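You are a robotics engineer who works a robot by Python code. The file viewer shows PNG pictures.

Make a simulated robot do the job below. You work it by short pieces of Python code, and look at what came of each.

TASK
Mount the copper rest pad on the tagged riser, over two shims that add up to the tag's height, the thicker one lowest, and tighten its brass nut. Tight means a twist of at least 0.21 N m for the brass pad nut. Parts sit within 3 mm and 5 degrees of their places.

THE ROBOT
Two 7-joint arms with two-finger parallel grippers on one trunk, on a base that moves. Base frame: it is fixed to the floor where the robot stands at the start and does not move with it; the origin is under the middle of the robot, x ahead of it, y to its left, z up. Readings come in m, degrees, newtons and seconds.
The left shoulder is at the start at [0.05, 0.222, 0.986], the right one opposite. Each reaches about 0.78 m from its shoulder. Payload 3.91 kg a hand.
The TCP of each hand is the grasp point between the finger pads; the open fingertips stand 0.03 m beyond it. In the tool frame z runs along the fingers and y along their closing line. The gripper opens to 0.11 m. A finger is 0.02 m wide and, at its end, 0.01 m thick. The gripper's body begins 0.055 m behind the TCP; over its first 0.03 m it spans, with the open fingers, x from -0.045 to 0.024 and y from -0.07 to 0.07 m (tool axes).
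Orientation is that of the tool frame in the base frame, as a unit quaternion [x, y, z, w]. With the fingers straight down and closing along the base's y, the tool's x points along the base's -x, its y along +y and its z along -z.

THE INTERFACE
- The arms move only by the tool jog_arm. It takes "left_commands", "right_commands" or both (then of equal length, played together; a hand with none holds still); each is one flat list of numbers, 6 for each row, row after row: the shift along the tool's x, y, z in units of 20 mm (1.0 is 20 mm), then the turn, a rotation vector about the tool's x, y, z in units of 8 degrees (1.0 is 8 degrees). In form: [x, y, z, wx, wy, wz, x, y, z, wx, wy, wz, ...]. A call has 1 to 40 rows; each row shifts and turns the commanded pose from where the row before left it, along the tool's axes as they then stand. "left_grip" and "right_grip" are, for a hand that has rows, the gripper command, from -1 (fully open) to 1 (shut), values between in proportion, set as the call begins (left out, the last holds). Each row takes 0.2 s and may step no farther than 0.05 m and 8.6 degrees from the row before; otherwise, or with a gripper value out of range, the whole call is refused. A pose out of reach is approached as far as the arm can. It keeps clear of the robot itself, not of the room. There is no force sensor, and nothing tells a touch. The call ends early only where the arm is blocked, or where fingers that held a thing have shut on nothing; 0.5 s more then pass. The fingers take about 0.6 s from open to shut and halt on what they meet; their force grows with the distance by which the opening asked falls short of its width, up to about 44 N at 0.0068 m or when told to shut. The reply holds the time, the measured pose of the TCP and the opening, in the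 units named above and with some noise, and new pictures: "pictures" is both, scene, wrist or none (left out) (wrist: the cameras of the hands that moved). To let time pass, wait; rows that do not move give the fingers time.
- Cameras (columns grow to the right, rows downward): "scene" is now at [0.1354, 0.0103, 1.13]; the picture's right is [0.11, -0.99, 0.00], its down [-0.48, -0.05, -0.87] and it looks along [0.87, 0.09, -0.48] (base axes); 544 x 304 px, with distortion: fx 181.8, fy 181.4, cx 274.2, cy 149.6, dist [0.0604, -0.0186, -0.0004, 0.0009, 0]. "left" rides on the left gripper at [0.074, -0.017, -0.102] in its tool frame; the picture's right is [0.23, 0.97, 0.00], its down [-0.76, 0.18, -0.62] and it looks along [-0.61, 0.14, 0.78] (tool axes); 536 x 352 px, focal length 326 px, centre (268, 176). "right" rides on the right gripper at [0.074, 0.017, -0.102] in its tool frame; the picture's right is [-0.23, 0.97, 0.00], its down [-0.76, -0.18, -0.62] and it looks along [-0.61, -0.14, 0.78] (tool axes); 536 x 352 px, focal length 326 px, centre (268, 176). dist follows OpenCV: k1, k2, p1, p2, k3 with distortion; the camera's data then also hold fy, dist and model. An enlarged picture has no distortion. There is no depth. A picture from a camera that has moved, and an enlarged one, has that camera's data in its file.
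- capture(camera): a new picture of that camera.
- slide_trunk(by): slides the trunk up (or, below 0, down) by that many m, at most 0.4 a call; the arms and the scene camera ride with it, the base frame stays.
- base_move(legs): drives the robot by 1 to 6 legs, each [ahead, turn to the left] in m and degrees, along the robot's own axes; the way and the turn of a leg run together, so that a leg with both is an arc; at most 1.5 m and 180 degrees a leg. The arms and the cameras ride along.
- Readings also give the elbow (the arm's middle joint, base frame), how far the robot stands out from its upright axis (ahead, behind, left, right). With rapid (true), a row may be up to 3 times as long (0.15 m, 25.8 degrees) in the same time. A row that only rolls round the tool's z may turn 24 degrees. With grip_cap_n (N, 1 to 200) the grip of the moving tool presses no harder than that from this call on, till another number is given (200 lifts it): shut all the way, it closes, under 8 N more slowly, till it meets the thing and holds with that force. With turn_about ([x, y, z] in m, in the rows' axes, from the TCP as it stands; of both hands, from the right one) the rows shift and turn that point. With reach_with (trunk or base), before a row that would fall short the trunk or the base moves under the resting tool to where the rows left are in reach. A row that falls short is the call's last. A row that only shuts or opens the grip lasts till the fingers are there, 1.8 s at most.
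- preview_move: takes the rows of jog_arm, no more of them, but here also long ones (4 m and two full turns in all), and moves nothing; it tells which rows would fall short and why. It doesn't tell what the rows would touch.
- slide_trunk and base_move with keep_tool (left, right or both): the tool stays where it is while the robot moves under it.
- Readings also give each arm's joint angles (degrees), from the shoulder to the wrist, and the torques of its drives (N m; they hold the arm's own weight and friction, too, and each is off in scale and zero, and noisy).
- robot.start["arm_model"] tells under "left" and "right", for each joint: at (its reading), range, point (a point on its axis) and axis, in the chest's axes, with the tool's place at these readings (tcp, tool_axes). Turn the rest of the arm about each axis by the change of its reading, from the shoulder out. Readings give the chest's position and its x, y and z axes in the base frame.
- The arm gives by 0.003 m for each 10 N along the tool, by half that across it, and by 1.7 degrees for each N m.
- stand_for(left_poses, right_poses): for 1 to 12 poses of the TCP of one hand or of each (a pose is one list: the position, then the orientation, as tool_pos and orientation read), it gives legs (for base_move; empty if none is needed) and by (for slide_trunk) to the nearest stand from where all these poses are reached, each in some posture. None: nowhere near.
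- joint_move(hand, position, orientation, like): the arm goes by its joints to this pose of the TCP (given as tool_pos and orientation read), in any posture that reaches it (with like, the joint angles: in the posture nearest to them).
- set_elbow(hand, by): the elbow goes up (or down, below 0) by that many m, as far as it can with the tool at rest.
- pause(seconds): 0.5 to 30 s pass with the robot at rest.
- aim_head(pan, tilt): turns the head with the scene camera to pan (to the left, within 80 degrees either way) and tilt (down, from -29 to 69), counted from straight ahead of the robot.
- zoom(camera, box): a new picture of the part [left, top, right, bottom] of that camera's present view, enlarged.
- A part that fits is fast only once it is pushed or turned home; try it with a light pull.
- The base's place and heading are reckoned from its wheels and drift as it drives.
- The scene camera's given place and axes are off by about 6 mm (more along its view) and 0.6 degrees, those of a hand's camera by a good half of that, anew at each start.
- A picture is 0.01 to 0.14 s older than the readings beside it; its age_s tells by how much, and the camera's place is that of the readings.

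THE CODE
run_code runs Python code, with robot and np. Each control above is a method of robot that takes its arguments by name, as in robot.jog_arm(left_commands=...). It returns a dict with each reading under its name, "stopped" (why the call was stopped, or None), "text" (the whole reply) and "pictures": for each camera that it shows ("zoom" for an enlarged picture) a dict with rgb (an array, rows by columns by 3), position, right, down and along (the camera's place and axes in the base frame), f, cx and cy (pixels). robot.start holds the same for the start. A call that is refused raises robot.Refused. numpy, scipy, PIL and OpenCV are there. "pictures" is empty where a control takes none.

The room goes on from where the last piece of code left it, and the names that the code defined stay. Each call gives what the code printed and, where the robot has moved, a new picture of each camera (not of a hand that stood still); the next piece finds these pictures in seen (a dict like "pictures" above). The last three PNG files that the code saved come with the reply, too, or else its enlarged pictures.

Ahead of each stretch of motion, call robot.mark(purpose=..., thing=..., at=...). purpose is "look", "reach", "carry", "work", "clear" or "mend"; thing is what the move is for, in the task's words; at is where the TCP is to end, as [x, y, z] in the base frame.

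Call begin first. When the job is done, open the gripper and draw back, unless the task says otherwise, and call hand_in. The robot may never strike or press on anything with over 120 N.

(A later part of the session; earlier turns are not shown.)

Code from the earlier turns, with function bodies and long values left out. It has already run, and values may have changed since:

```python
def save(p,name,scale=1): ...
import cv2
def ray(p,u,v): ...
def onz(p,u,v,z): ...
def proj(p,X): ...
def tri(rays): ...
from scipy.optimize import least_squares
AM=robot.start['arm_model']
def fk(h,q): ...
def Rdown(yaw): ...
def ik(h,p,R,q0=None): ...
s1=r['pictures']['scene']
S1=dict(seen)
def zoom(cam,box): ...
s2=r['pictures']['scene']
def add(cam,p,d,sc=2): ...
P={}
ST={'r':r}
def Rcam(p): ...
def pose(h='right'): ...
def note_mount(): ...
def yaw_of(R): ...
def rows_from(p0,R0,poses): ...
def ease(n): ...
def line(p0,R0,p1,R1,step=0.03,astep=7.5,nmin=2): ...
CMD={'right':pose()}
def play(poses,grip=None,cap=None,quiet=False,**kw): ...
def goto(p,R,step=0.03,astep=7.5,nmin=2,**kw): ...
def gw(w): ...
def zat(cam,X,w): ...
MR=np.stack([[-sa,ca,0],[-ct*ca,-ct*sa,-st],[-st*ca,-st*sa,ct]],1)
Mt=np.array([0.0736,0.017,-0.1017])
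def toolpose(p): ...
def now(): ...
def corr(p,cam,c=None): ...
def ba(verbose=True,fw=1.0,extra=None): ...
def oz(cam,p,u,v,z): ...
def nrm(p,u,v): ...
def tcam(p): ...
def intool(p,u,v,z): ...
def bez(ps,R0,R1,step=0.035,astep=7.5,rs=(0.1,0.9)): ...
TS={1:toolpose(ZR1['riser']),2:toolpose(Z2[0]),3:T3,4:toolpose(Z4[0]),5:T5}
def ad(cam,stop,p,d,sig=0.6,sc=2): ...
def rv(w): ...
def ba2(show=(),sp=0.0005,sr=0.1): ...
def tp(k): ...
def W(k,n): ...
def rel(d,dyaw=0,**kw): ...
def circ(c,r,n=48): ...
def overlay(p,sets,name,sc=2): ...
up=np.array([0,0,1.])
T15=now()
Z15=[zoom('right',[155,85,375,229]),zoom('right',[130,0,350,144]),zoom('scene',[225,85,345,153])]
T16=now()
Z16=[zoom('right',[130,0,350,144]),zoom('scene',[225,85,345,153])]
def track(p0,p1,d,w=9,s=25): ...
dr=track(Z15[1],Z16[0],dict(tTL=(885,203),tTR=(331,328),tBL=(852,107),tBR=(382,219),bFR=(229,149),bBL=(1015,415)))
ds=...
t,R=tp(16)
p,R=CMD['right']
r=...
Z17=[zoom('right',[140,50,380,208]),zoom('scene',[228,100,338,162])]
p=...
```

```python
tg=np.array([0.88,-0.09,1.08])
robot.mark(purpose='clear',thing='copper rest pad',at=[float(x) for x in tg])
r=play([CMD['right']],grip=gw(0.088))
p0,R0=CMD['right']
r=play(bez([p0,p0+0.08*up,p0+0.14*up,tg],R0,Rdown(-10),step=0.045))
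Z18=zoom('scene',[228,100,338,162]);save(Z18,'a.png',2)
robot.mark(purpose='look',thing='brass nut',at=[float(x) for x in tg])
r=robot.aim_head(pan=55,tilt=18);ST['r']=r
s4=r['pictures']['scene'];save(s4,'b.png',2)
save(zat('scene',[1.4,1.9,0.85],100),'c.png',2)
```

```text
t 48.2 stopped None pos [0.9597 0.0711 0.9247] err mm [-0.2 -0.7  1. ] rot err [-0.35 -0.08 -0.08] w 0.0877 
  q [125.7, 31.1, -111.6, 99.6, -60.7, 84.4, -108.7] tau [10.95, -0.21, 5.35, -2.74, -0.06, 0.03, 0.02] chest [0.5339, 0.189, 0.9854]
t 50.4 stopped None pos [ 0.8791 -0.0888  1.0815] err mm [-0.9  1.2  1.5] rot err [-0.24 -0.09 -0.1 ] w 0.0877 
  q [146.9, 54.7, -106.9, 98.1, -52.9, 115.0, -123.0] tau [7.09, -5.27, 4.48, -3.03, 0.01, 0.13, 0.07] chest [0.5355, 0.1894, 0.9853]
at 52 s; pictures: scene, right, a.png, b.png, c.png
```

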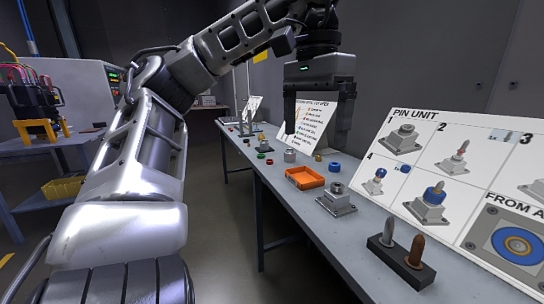

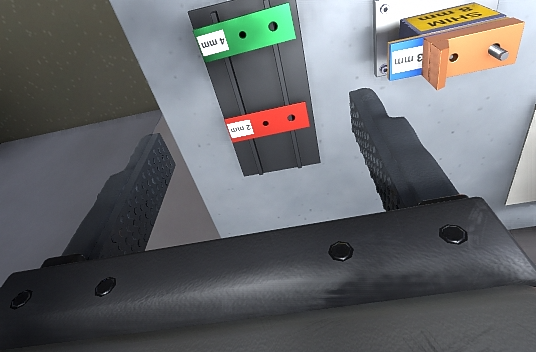

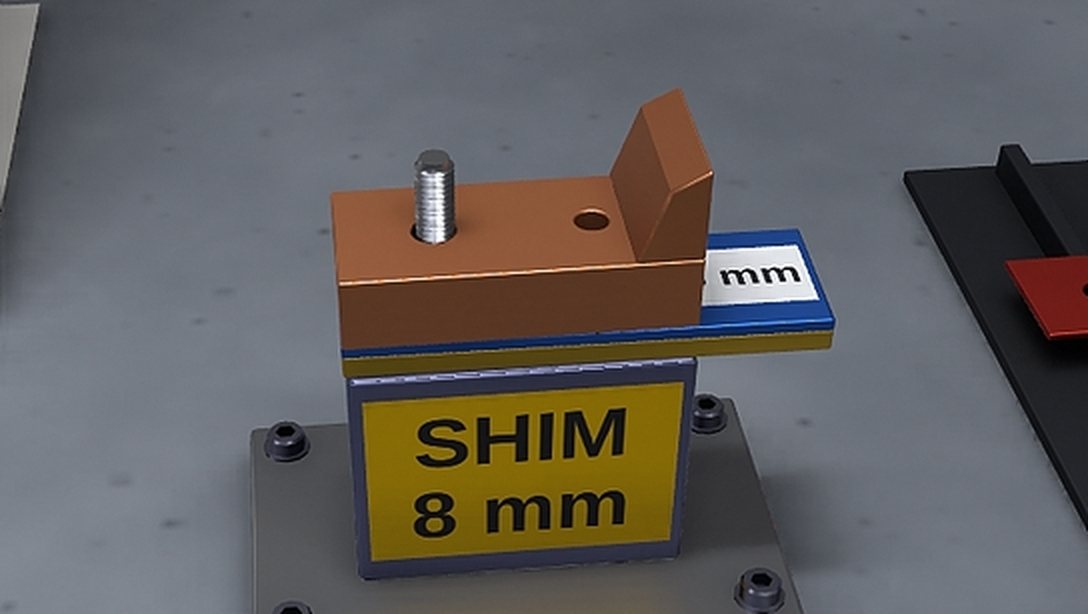

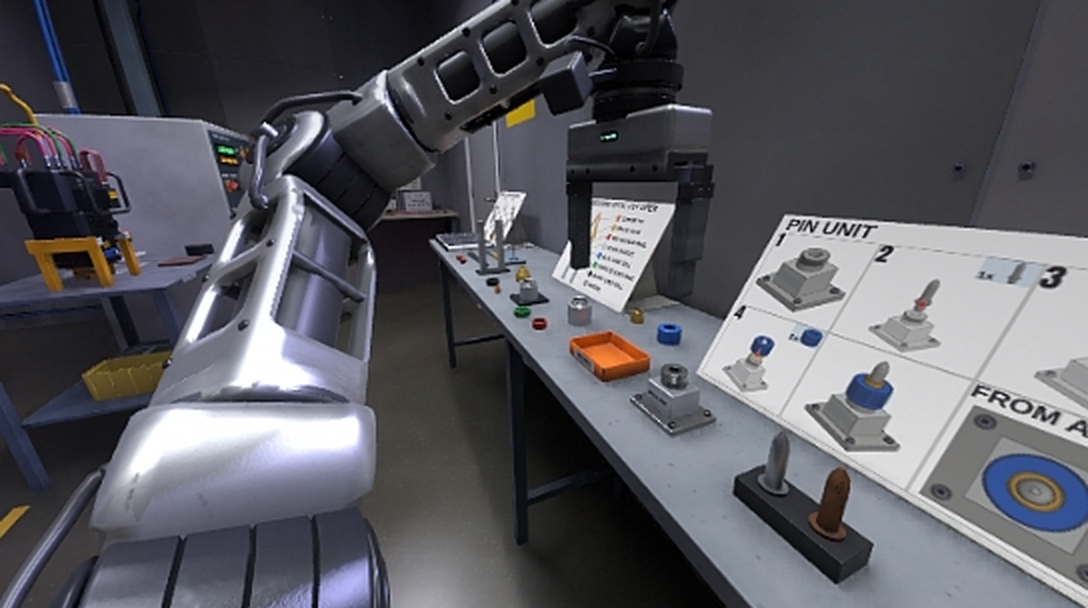

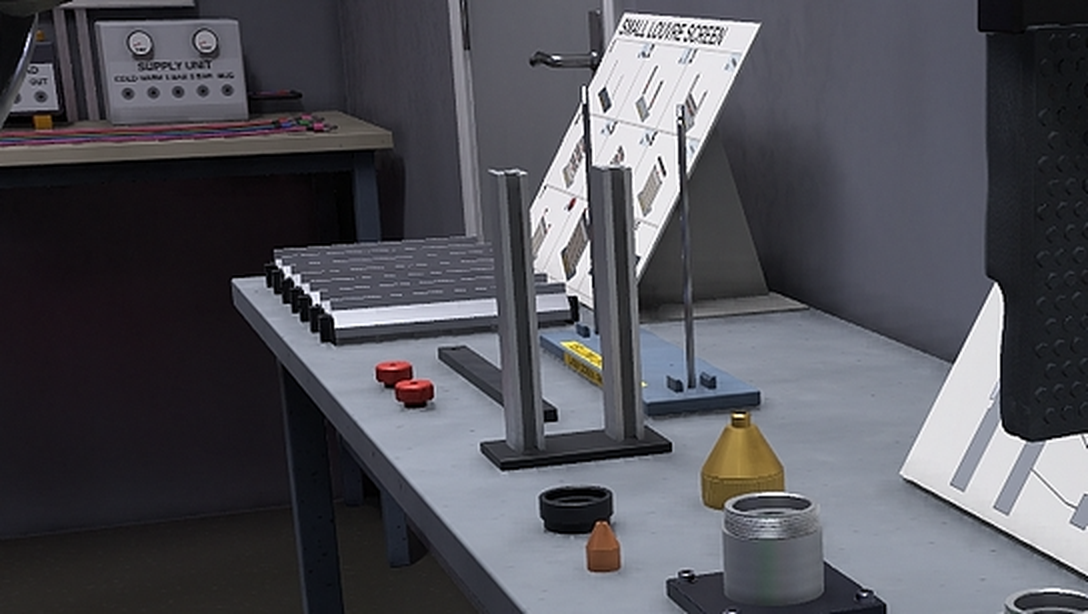

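```python
save(zoom('scene',[178,85,240,120]),'a.png',2)
save(zoom('scene',[300,135,375,177]),'b.png',2)
save(zoom('right',[400,110,536,240]),'c.png',2)
```

```text
at 52 s; pictures: a.png, b.png, c.png
```

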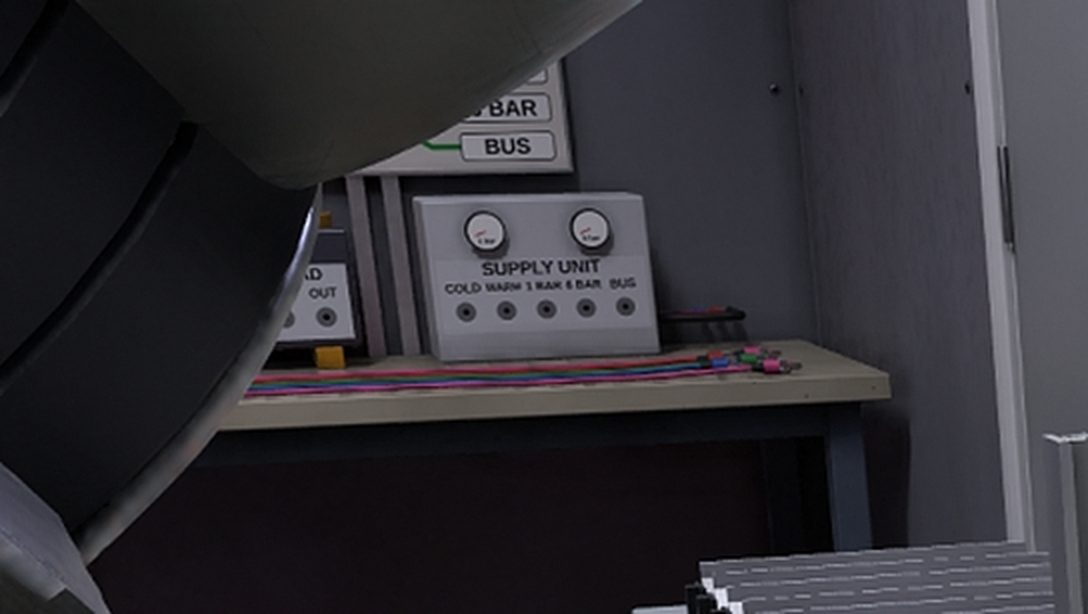

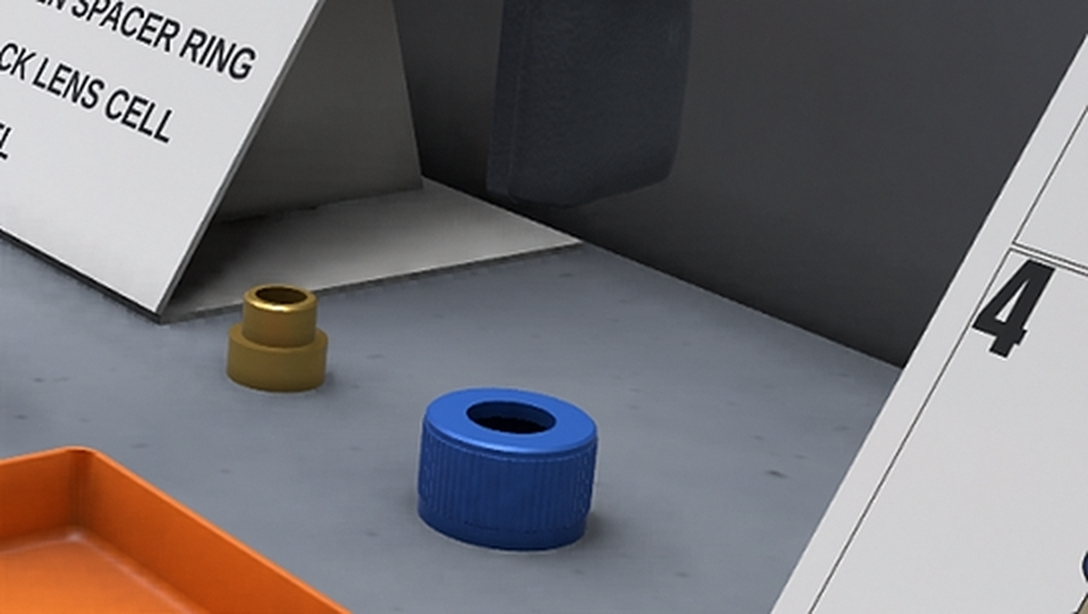

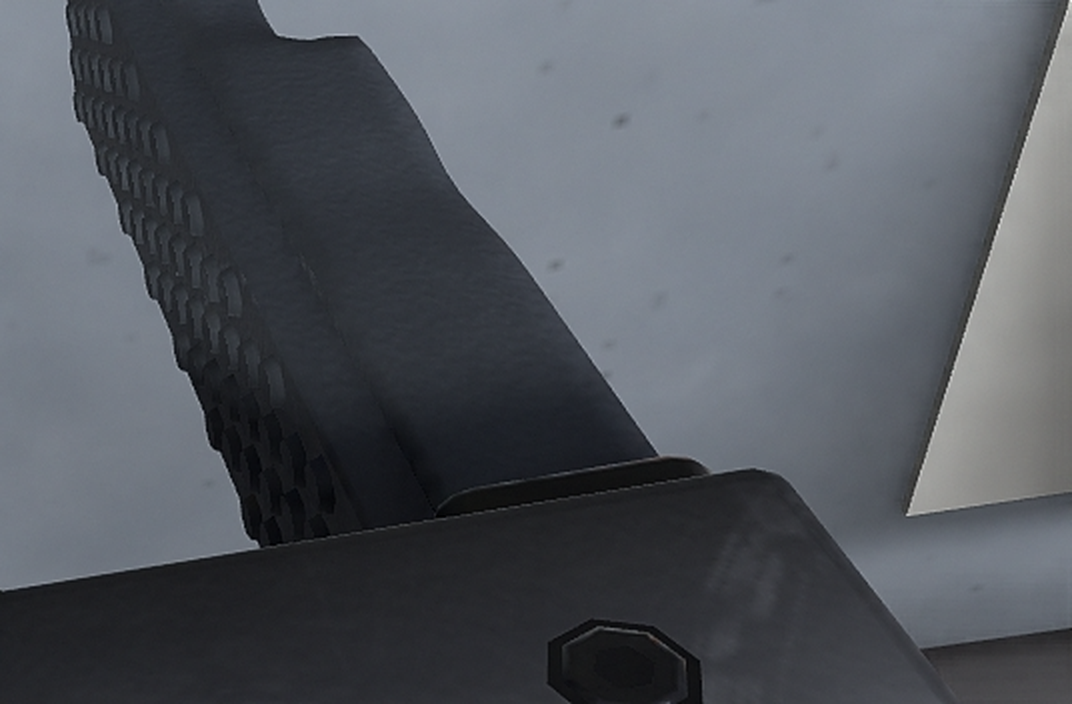

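```python
print(onz(corr(s2,'scene'),1042/2.5,637/2.5,0),ST['r']['stands out'])
robot.mark(purpose='look',thing='brass nut',at=[0.11,0.08,1.08])
r=robot.aim_head(pan=0,tilt=20)
r=robot.base_move(legs=[[-0.08,-125]]);ST['r']=r
print(r['text'])
s5=r['pictures']['scene'];save(s5,'a.png',2.5)
```

```text
[-0.144  -0.8684  0.    ] [0.392, 0.293, 0.532, 0.522]
t: 59.5
left_tool_pos: [0.5358, -0.2129, 1.0895]
left_orientation: [0.904, 0.428, 0.0, 0.0]
left_width: 0.1099
left_joint angles: [157.3, 56.8, -119.1, 96.5, -51.9, 115.3, -140.8]
left_joint torques: [6.51, -4.79, 5.84, -1.9, 0.04, 0.03, -0.12]
left_elbow: [0.783, -0.1499, 1.1451]
right_tool_pos: [0.0736, 0.1557, 1.0825]
right_orientation: [0.938, 0.345, -0.002, -0.003]
right_width: 0.0877
right_joint angles: [146.8, 54.6, -106.8, 98.1, -52.9, 115.1, -122.9]
right_joint torques: [7.17, -5.22, 4.28, -2.94, -0.04, 0.1, 0.03]
right_elbow: [0.0582, 0.413, 1.1416]
trunk travel left (down, up): [-0.227, 0.255]
robot x, y, heading: [0.5021, 0.2406, -129.4]
stands out: [0.392, 0.293, 0.532, 0.522]
chest position: [0.507, 0.2451, 0.9849]
chest axes: [[-0.6353, -0.7723, -0.0001], [0.7723, -0.6353, -0.0001], [0.0001, -0.0001, 1.0]]
head pan, tilt: [0.0, 20.1]
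at 59 s; pictures: scene, right, left, a.png
```

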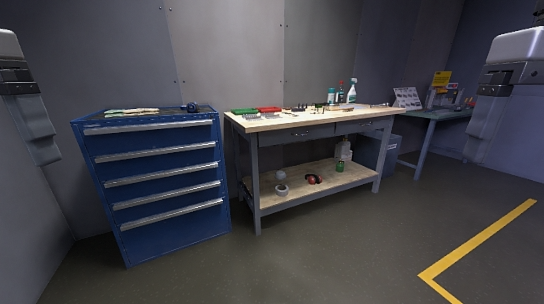

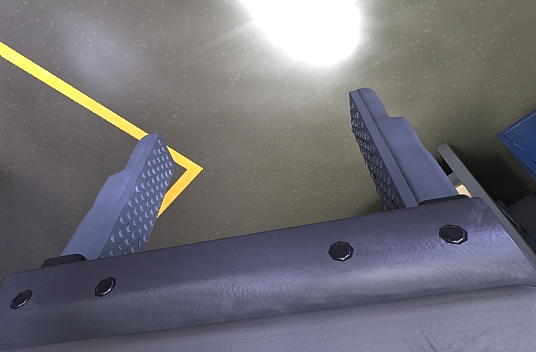

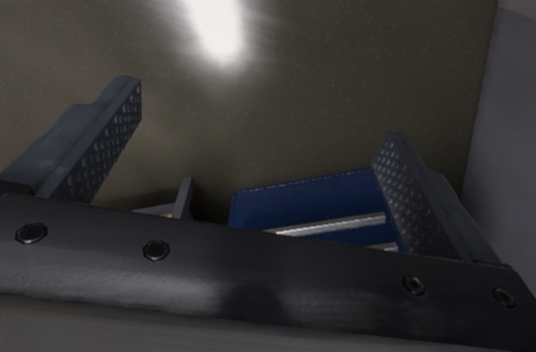

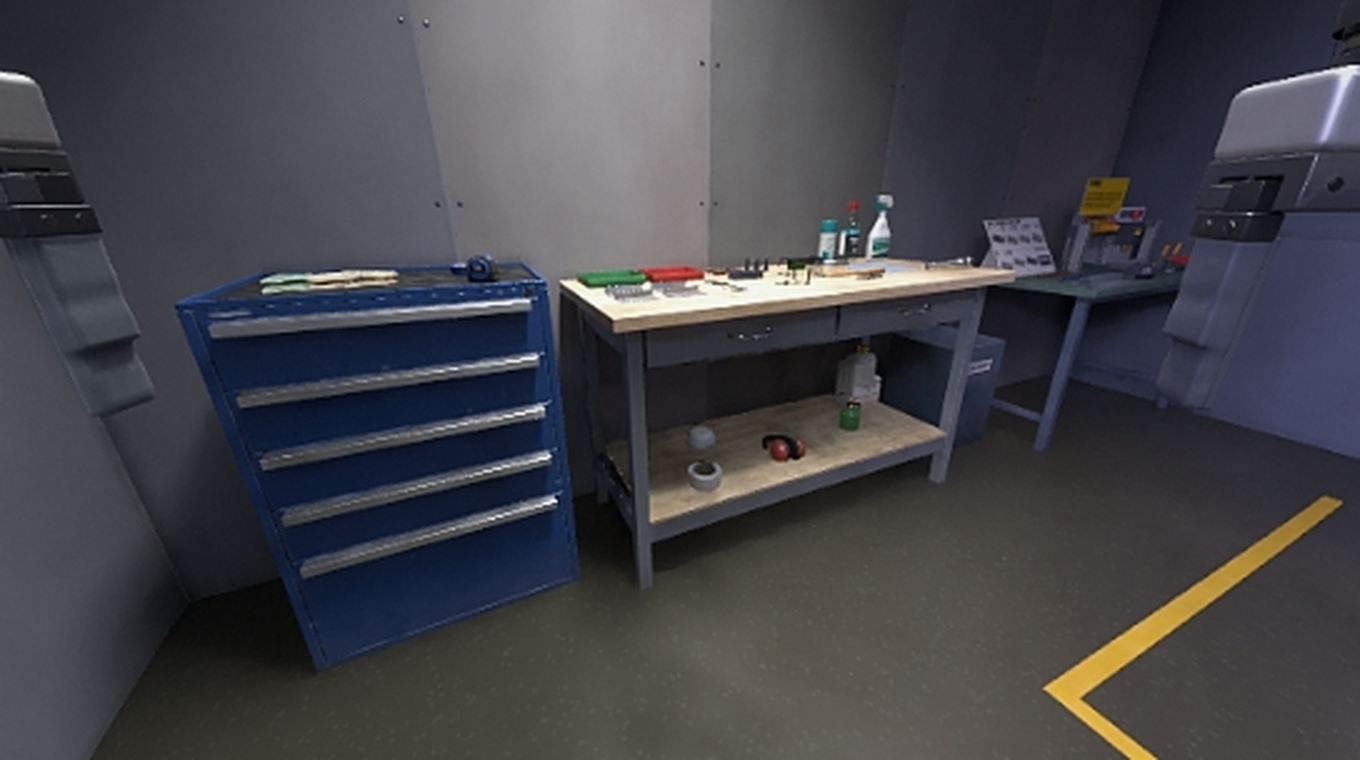

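```python
Z19=[zoom('scene',[272,92,342,132]),zoom('scene',[335,88,410,130]),zoom('scene',[390,72,485,126])]
for p,n in zip(Z19,'abc'): save(p,n+'.png',2)
```

```text
at 59 s; pictures: a.png, b.png, c.png
```

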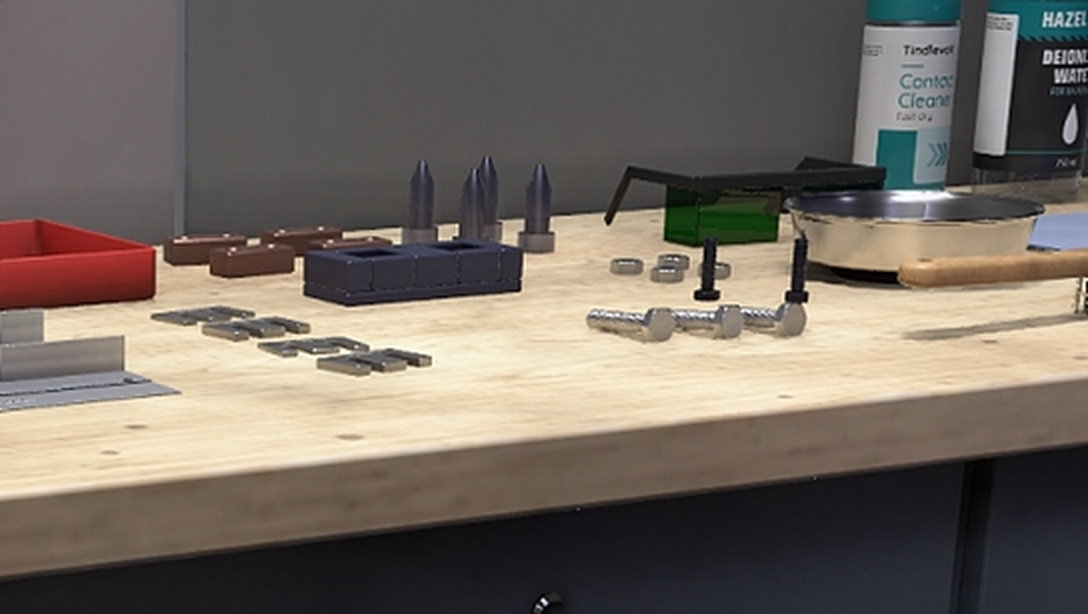

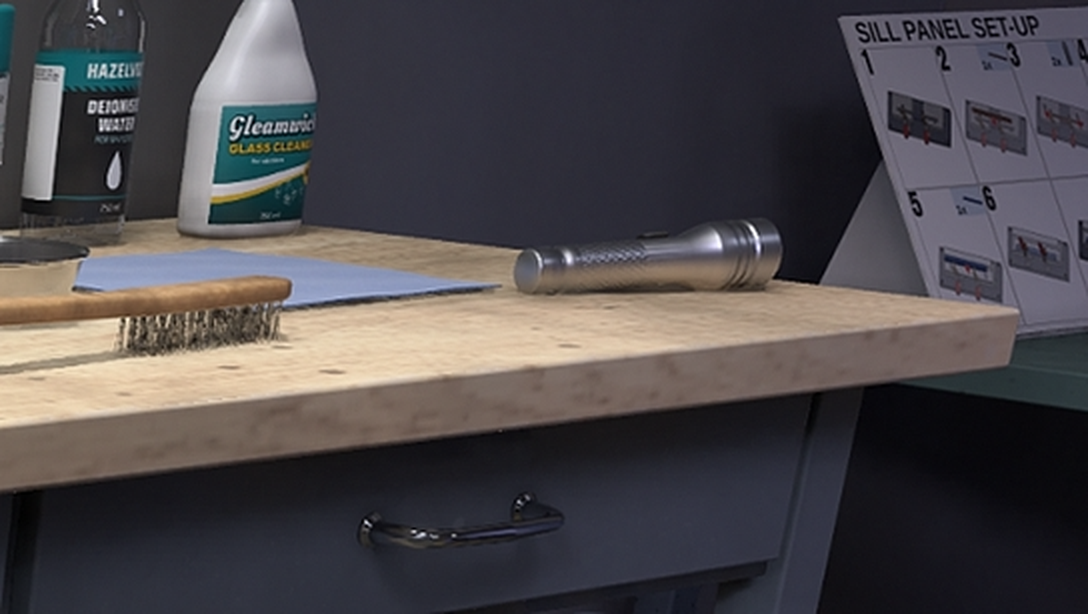

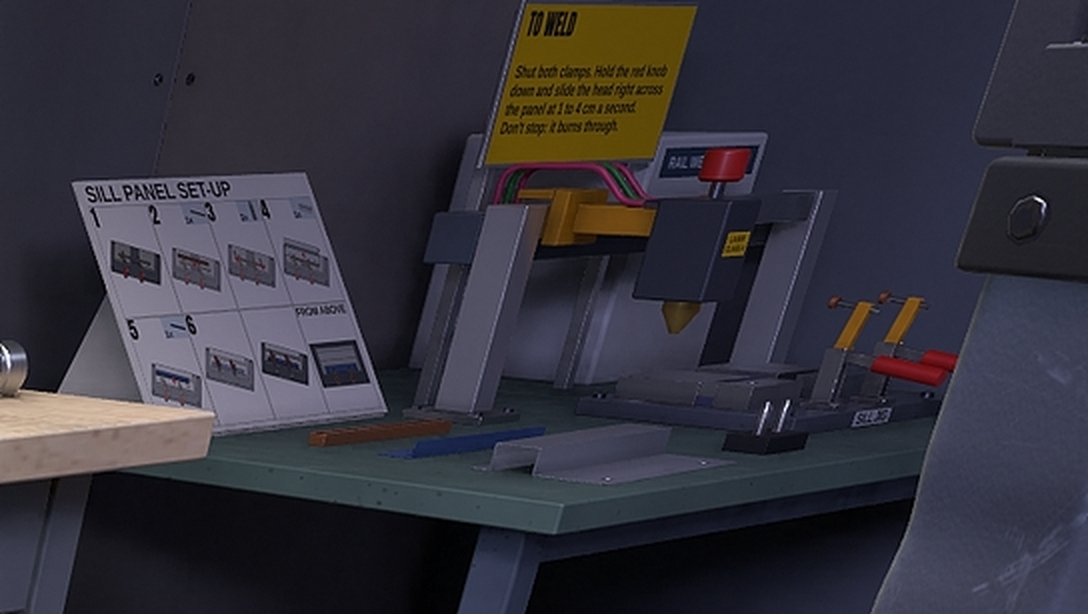

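```python
Z19b=[zoom('scene',[90,92,230,135]),zoom('scene',[240,140,390,225])]
r=robot.aim_head(pan=-78,tilt=15);ST['r']=r
s6=r['pictures']['scene'];save(s6,'a.png',2.5)
save(Z19b[0],'b.png',2);save(Z19b[1],'c.png',2)
```

```text
at 61 s; pictures: scene, a.png, b.png, c.png
```

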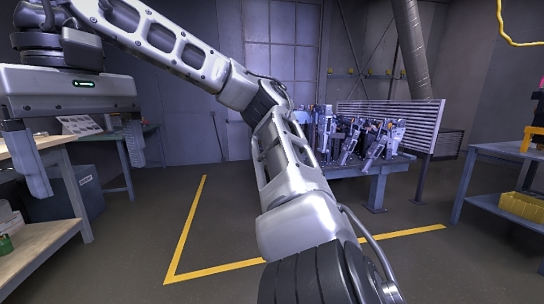

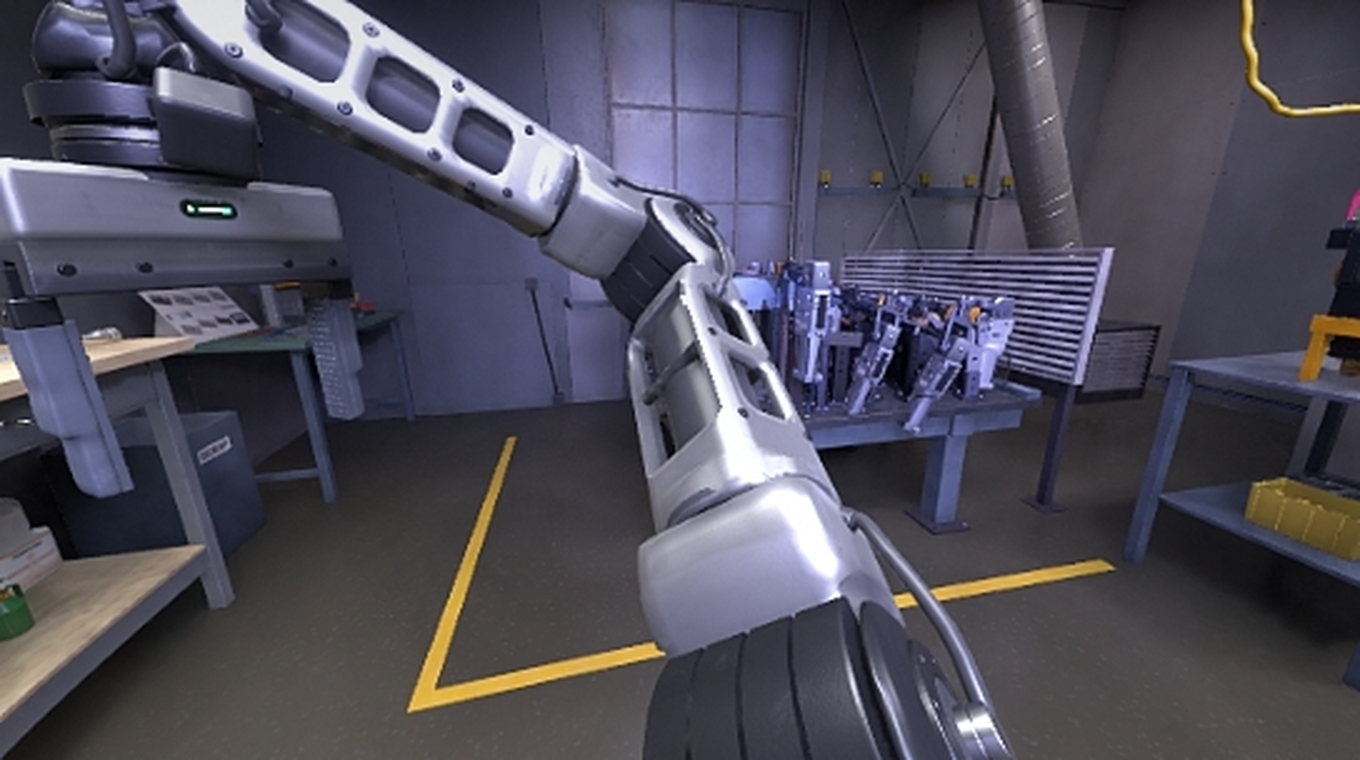

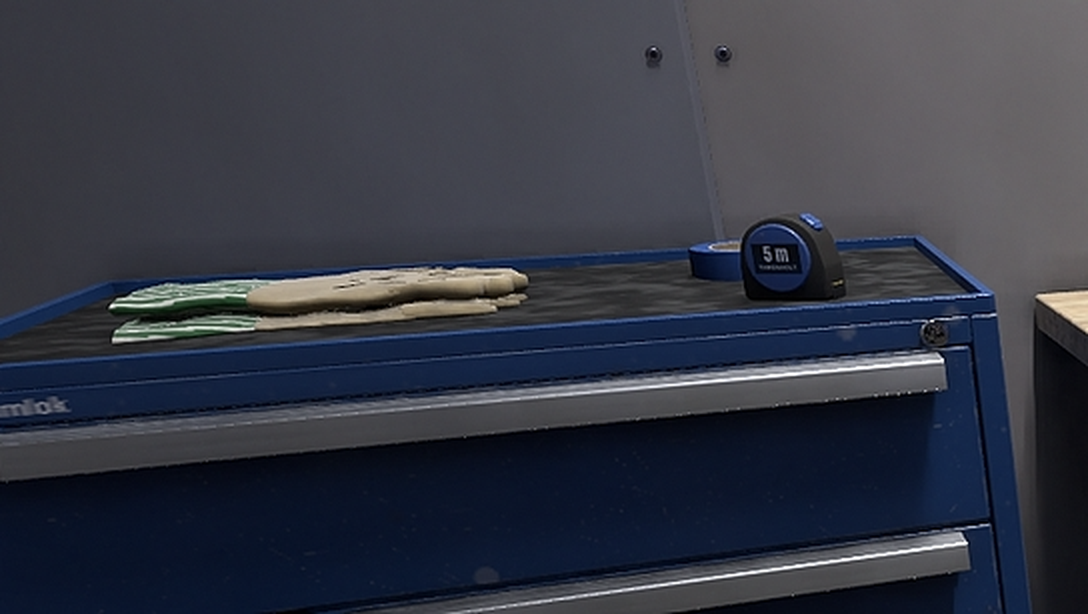

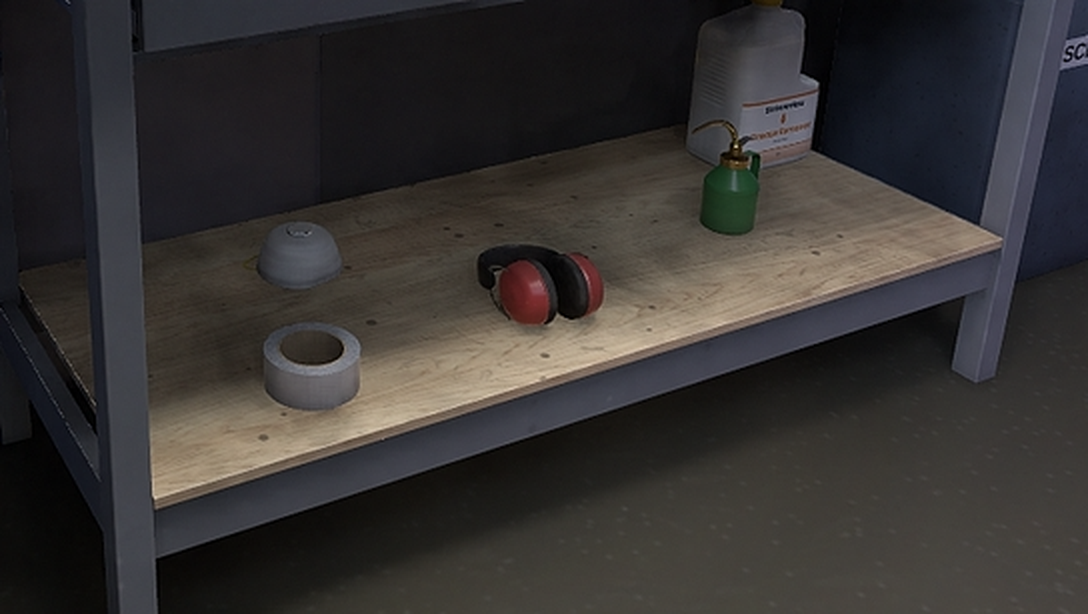

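```python
Z20=[zoom('scene',[300,110,430,185]),zoom('scene',[455,115,544,230]),zoom('scene',[80,105,170,156])]
for p,n in zip(Z20,'abc'): save(p,n+'.png',2)
sc=corr(s1,'scene')
for nm,(u,v) in dict(cardFR=(566,331),cardBR=(581,251),cardFL=(123,354),back=(600,231),back2=(880,218),corner=(1153,481)).items():
    X=onz(sc,u/2.5,v/2.5,0.819);print(nm,X,X[:2]@[0.9866,-0.163],X[:2]@[0.163,0.9866])
```

```text
cardFR [1.0856 0.1821 0.819 ] 1.0414125142113388 0.3566014134274092
cardBR [1.2721 0.1462 0.819 ] 1.231273977596474 0.3515758216066649
cardFL [1.1669 0.6004 0.819 ] 1.0533822487542859 0.7825915214663285
back [1.3301 0.1119 0.819 ] 1.2940564498093456 0.3272086929405082
back2 [ 1.2454 -0.3039  0.819 ] 1.2782192830726795 -0.0968433509346178
corner [ 0.7727 -0.2124  0.819 ] 0.796926349491315 -0.08356572132292878
at 61 s; pictures: a.png, b.png, c.png
```

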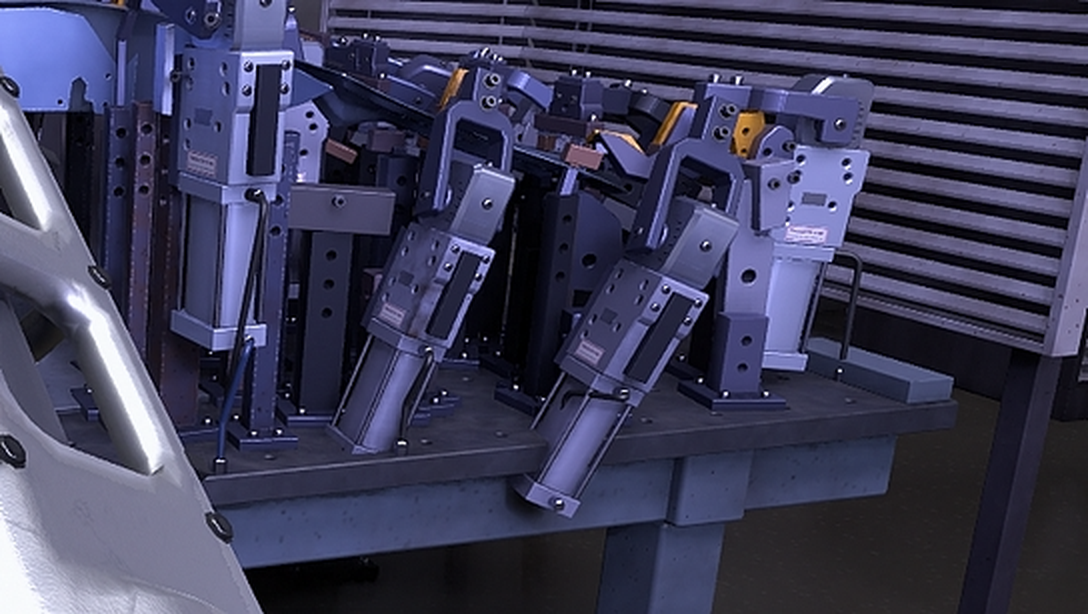

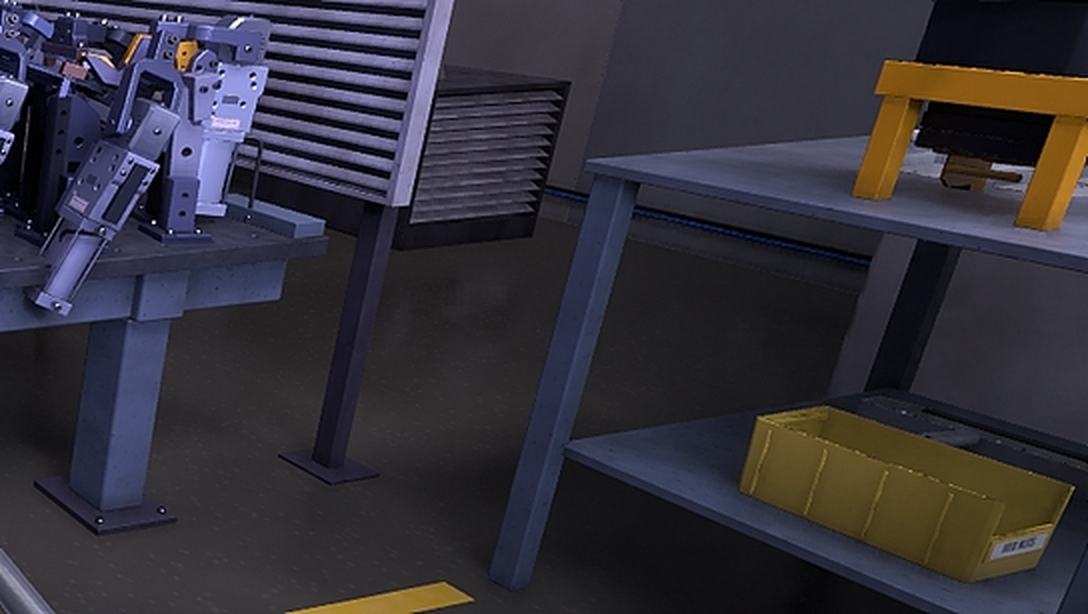

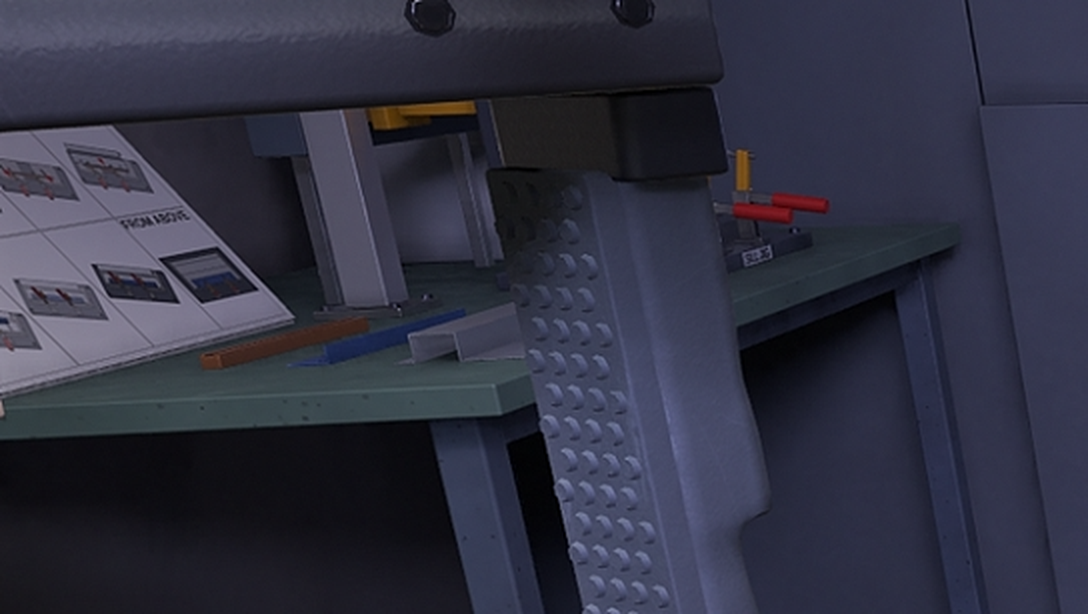

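```python
o,d=ray(Z20[1],1018/2,546/2)
z=zat('scene',o+2*d,36);save(z,'a.png',2)
save(z['rgb'][100:220,250:544],'b.png',4)
print(proj(z,o+2*d))
```

```text
[[618.2141 157.0308]]
at 61 s; pictures: a.png, b.png
```

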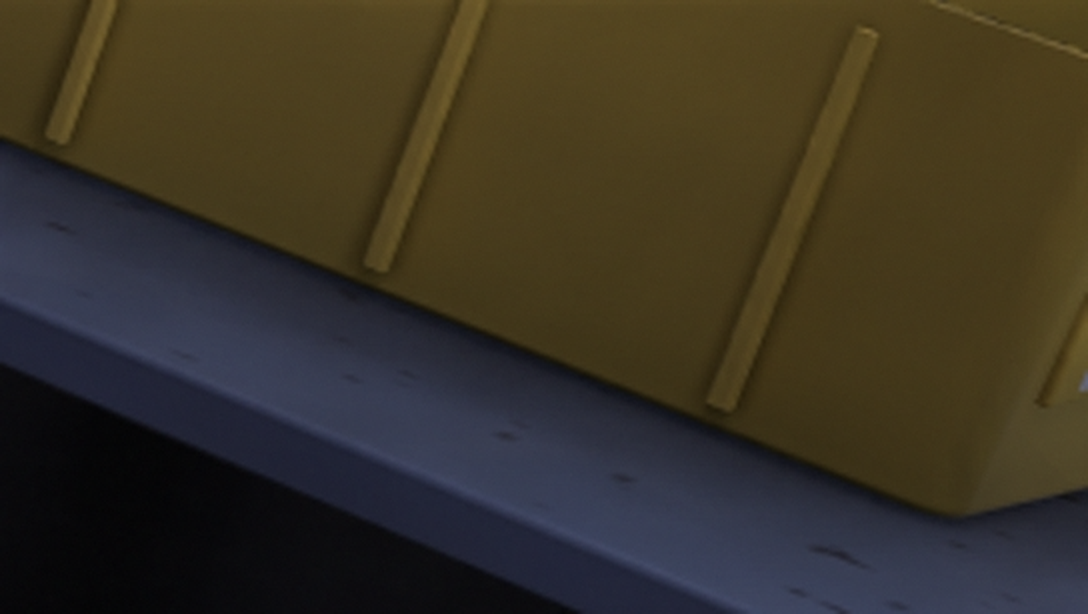

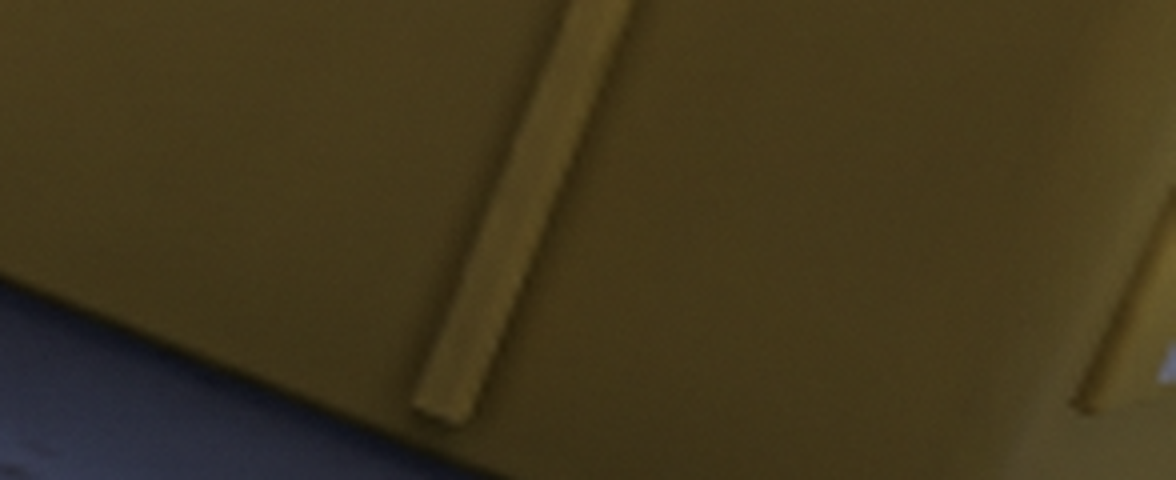

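```python
z=zoom('scene',[524,190,544,240]);u,v=proj(z,o+2*d)[0];print(u,v)
save(z['rgb'][max(0,int(v)-50):int(v)+50,max(0,int(u)-70):int(u)+70],'a.png',6)
save(S1['right']['rgb'][120:230,310:420],'b.png',6)
```

```text
463.96396915719674 167.8360228001602
at 61 s; pictures: a.png, b.png
```

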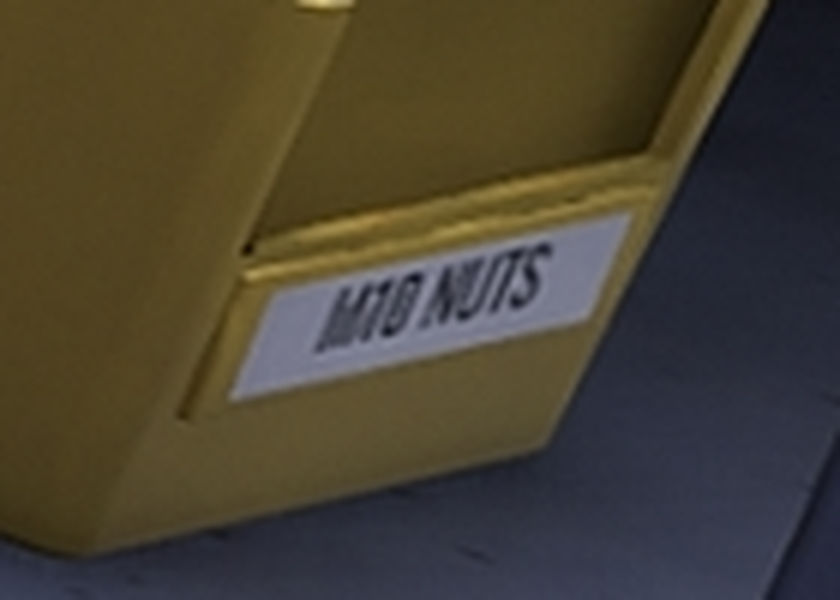

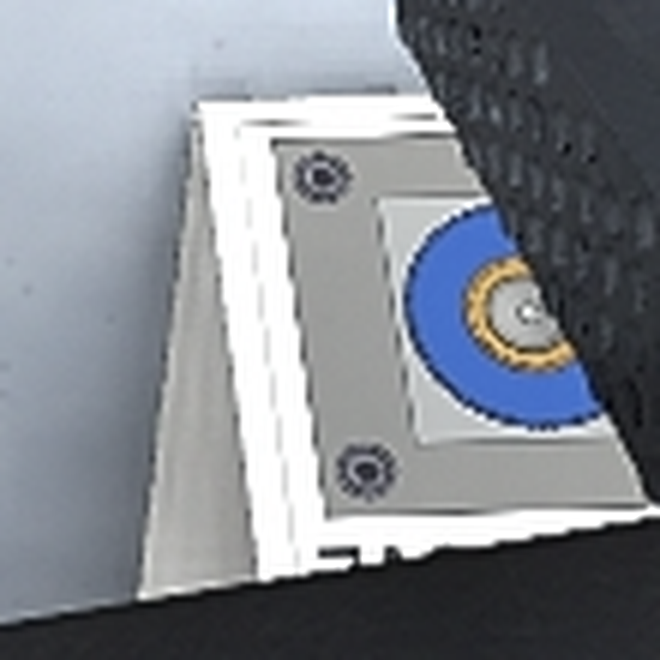

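```python
robot.mark(purpose='look',thing='brass nut',at=[0.94,0.01,1.08])
r=robot.aim_head(pan=-18,tilt=36)
r=robot.base_move(legs=[[0.085,139]]);ST['r']=r
print(r['text'])
s7=r['pictures']['scene'];save(s7,'a.png',2.5)
```

```text
t: 69.4
left_tool_pos: [0.7811, 0.5798, 1.0893]
left_orientation: [-0.133, 0.991, -0.001, 0.0]
left_width: 0.1099
left_joint angles: [157.3, 56.9, -118.9, 96.6, -52.0, 115.3, -140.8]
left_joint torques: [5.99, -5.71, 5.73, -1.87, 0.04, 0.07, -0.13]
left_elbow: [0.5417, 0.6695, 1.1439]
right_tool_pos: [0.9444, 0.0115, 1.0813]
right_orientation: [-0.044, 0.999, -0.002, 0.001]
right_width: 0.0877
right_joint angles: [146.7, 54.6, -106.7, 98.0, -53.0, 115.2, -122.9]
right_joint torques: [7.68, -4.36, 4.46, -2.73, -0.07, -0.02, 0.03]
right_elbow: [0.8131, -0.204, 1.1398]
trunk travel left (down, up): [-0.227, 0.255]
robot x, y, heading: [0.5413, 0.1923, 15.0]
stands out: [0.392, 0.293, 0.533, 0.522]
chest position: [0.5402, 0.1898, 0.9851]
chest axes: [[0.9651, 0.2618, -0.0001], [-0.2618, 0.9651, 0.0], [0.0001, 0.0, 1.0]]
head pan, tilt: [-18.1, 36.0]
cut short: leg 1
at 69 s; pictures: scene, right, left, a.png
```

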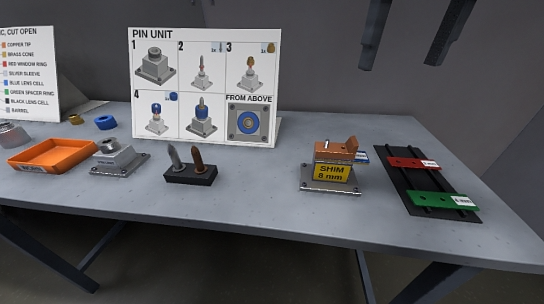

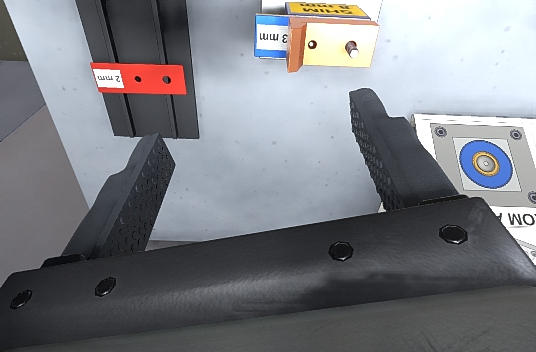

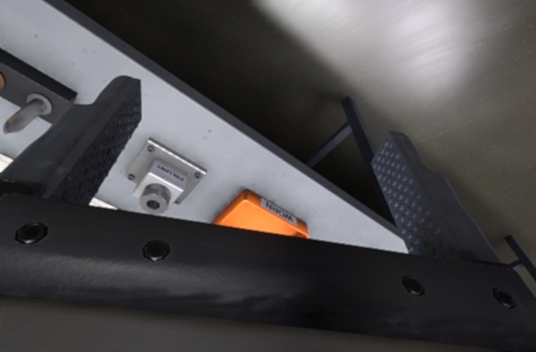

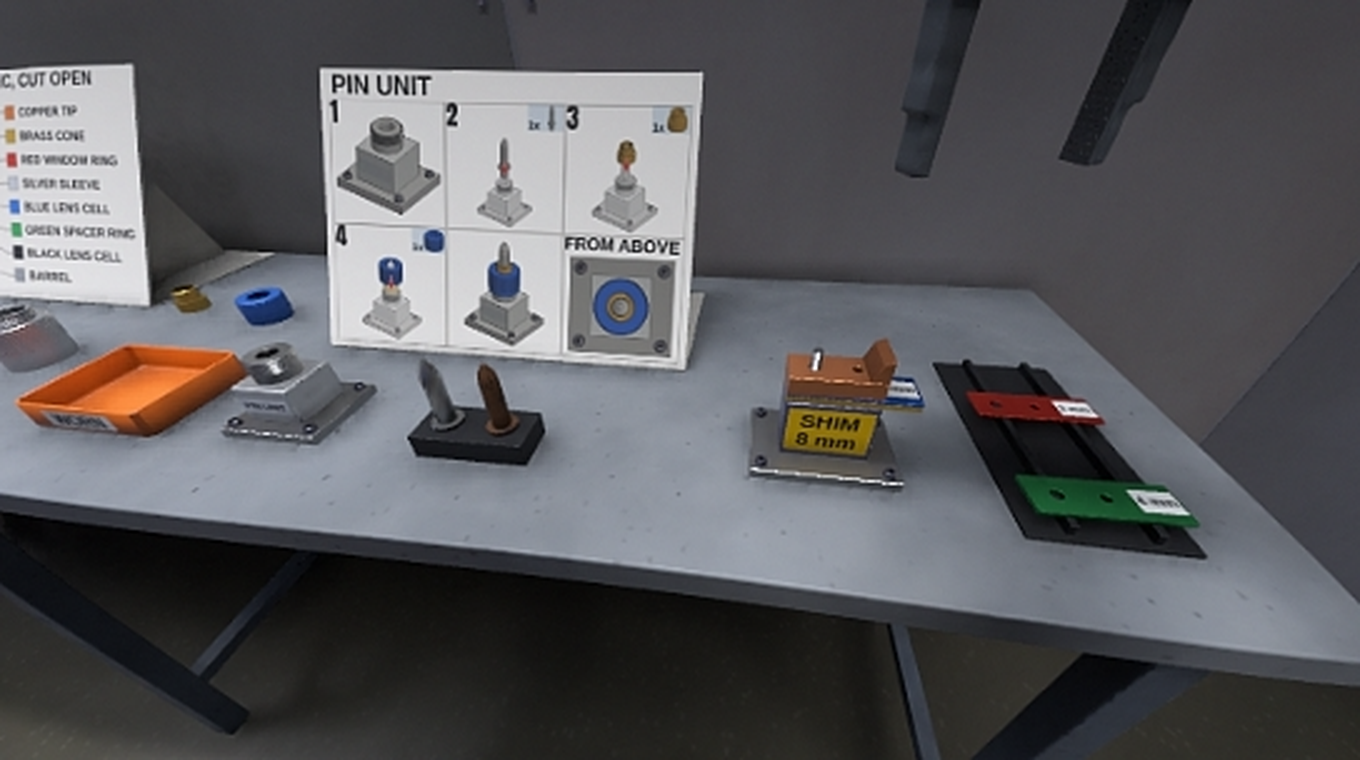

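```python
print(r['stopped'],[k for k in r.keys()])
CMD['right']=now();CMD['left']=pose('left')
sc=corr(s7,'scene')
for nm,(u,v) in dict(cardFR=(686,369),cardBR=(704,293),cardFL=(331,344)).items(): print(nm,onz(sc,u/2.5,v/2.5,0.819))
print('stud',onz(sc,818/2.5,349/2.5,0.9237))
o,d=ray(sc,703/2.5,72/2.5);FR=onz(sc,686/2.5,369/2.5,0.819);BR=onz(sc,704/2.5,293/2.5,0.819);FL=onz(sc,331/2.5,344/2.5,0.819)
o2,d2=ray(sc,320/2.5,68/2.5)
sol=np.linalg.lstsq(np.stack([d2,-d],1),FL-FR,rcond=None)[0];print('card top right',o+d*sol[1])
def chest(): r=ST['r'];return np.array(r['chest position']),np.array(r['chest axes']).T
cp,cR=chest();q0=np.array(ST['r']['right_joint angles'])
def fkw(q,h='right'):
    a,b,pts=fk(h,q);cp,cR=chest();return cp+cR@a,cR@b,[cp+cR@x for x in pts]
print(fkw(q0)[0],now()[0])
tt=(FL-FR)/np.linalg.norm(FL-FR);nn=np.array([tt[1],-tt[0],0])
tgt=FR+0.10*nn+0.08*tt
rg=np.array(AM['right']['range'])
for ndes in (-0.05,0.0,0.04):
    def f(q):
        a,b,_=fkw(q);c=a+b@Mt;v=(b@MR).T@(tgt-c);uv=v[:2]/v[2]*326+[268,176]
        return np.r_[(q-q0)/60,(uv-[270,100])/[25,25],((c-FR)@nn-ndes)/0.01,((c-FR)@tt+0.24)/0.04,(c[2]-1.05)/0.03,max(0,0.97-a[2])/0.005]
    s=least_squares(f,np.clip(q0,rg[:,0]+6,rg[:,1]-6),bounds=(rg[:,0]+5,rg[:,1]-5));a,b,pts=fkw(s.x)
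    print(s.x.round(0),s.fun[7:].round(1),a,'z',b[:,2],'x',b[:,0],'cam',a+b@Mt,'wrist',pts[5],'elbow',pts[3])
    if ndes==0.0: LOOK=(a,b,s.x)
```

```text
None ['stopped', 'text', 't', 'left_tool_pos', 'left_orientation', 'left_width', 'left_joint angles', 'left_joint torques', 'left_elbow', 'right_tool_pos', 'right_orientation', 'right_width', 'right_joint angles', 'right_joint torques', 'right_elbow', 'trunk travel left (down, up)', 'robot x, y, heading', 'stands out', 'chest position', 'chest axes', 'head pan, tilt', 'cut short', 'pictures']
cardFR [1.0865 0.179  0.819 ]
cardBR [1.2744 0.1436 0.819 ]
cardFL [1.1643 0.598  0.819 ]
stud [0.9594 0.0844 0.9237]
card top right [1.2384 0.1515 1.0825]
[0.9453 0.0113 1.0817] [0.9425 0.0126 1.0819]
[ 122.   71. -107.   88.  -39.   72. -159.] [ 0.1  0.  -0.   0.   0.1  0. ] [1.0754 0.027  0.991 ] z [ 0.0633  0.7735 -0.6306] x [-0.9795 -0.0728 -0.1877] cam [ 0.9936 -0.0464  1.0542] wrist [ 1.0633 -0.12    1.1108] elbow [ 0.8157 -0.2509  1.0408]
[ 112.   65. -105.   73.  -27.   77. -155.] [ 0.1 -0.  -0.   0.   0.1  0. ] [1.1112 0.021  0.9801] z [-0.0248  0.8644 -0.5021] x [-0.9926  0.0385  0.1153] cam [ 1.0427 -0.0555  1.0542] wrist [ 1.1158 -0.1432  1.0755] elbow [ 0.8437 -0.2301  1.0336]
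[ 105.   62. -104.   63.  -16.   79. -143.] [ 0.1 -0.  -0.   0.   0.1  0. ] [1.1349 0.0158 0.9701] z [-0.0374  0.9314 -0.3621] x [-0.8803  0.1408  0.4531] cam [ 1.0819 -0.0629  1.0542] wrist [ 1.1419 -0.1612  1.0389] elbow [ 0.8593 -0.2175  1.0215]
at 69 s; pictures: none, as the robot has not moved
```

```python
path=line(*CMD['right'],LOOK[0],LOOK[1],step=0.04,astep=8)
print(robot.preview_move(right_commands=rows_from(*CMD['right'],path))['text'])
robot.mark(purpose='look',thing='brass nut',at=[float(x) for x in LOOK[0]])
r=play(path)
Z21=zoom('right',[130,0,420,190]);save(Z21,'a.png',2)
```

```text
every row is in reach
t 72.0 stopped None pos [1.1149 0.0191 0.9806] err mm [ 3.7 -1.9  0.5] rot err [ 0.08 -0.22 -0.2 ] w 0.0877 
  q [110.8, 65.1, -103.1, 71.2, -27.1, 77.7, -155.4] tau [10.03, -3.37, 6.02, -0.66, 0.75, -0.26, 0.06] chest [0.5401, 0.1899, 0.9846]
at 72 s; pictures: scene, right, a.png
```

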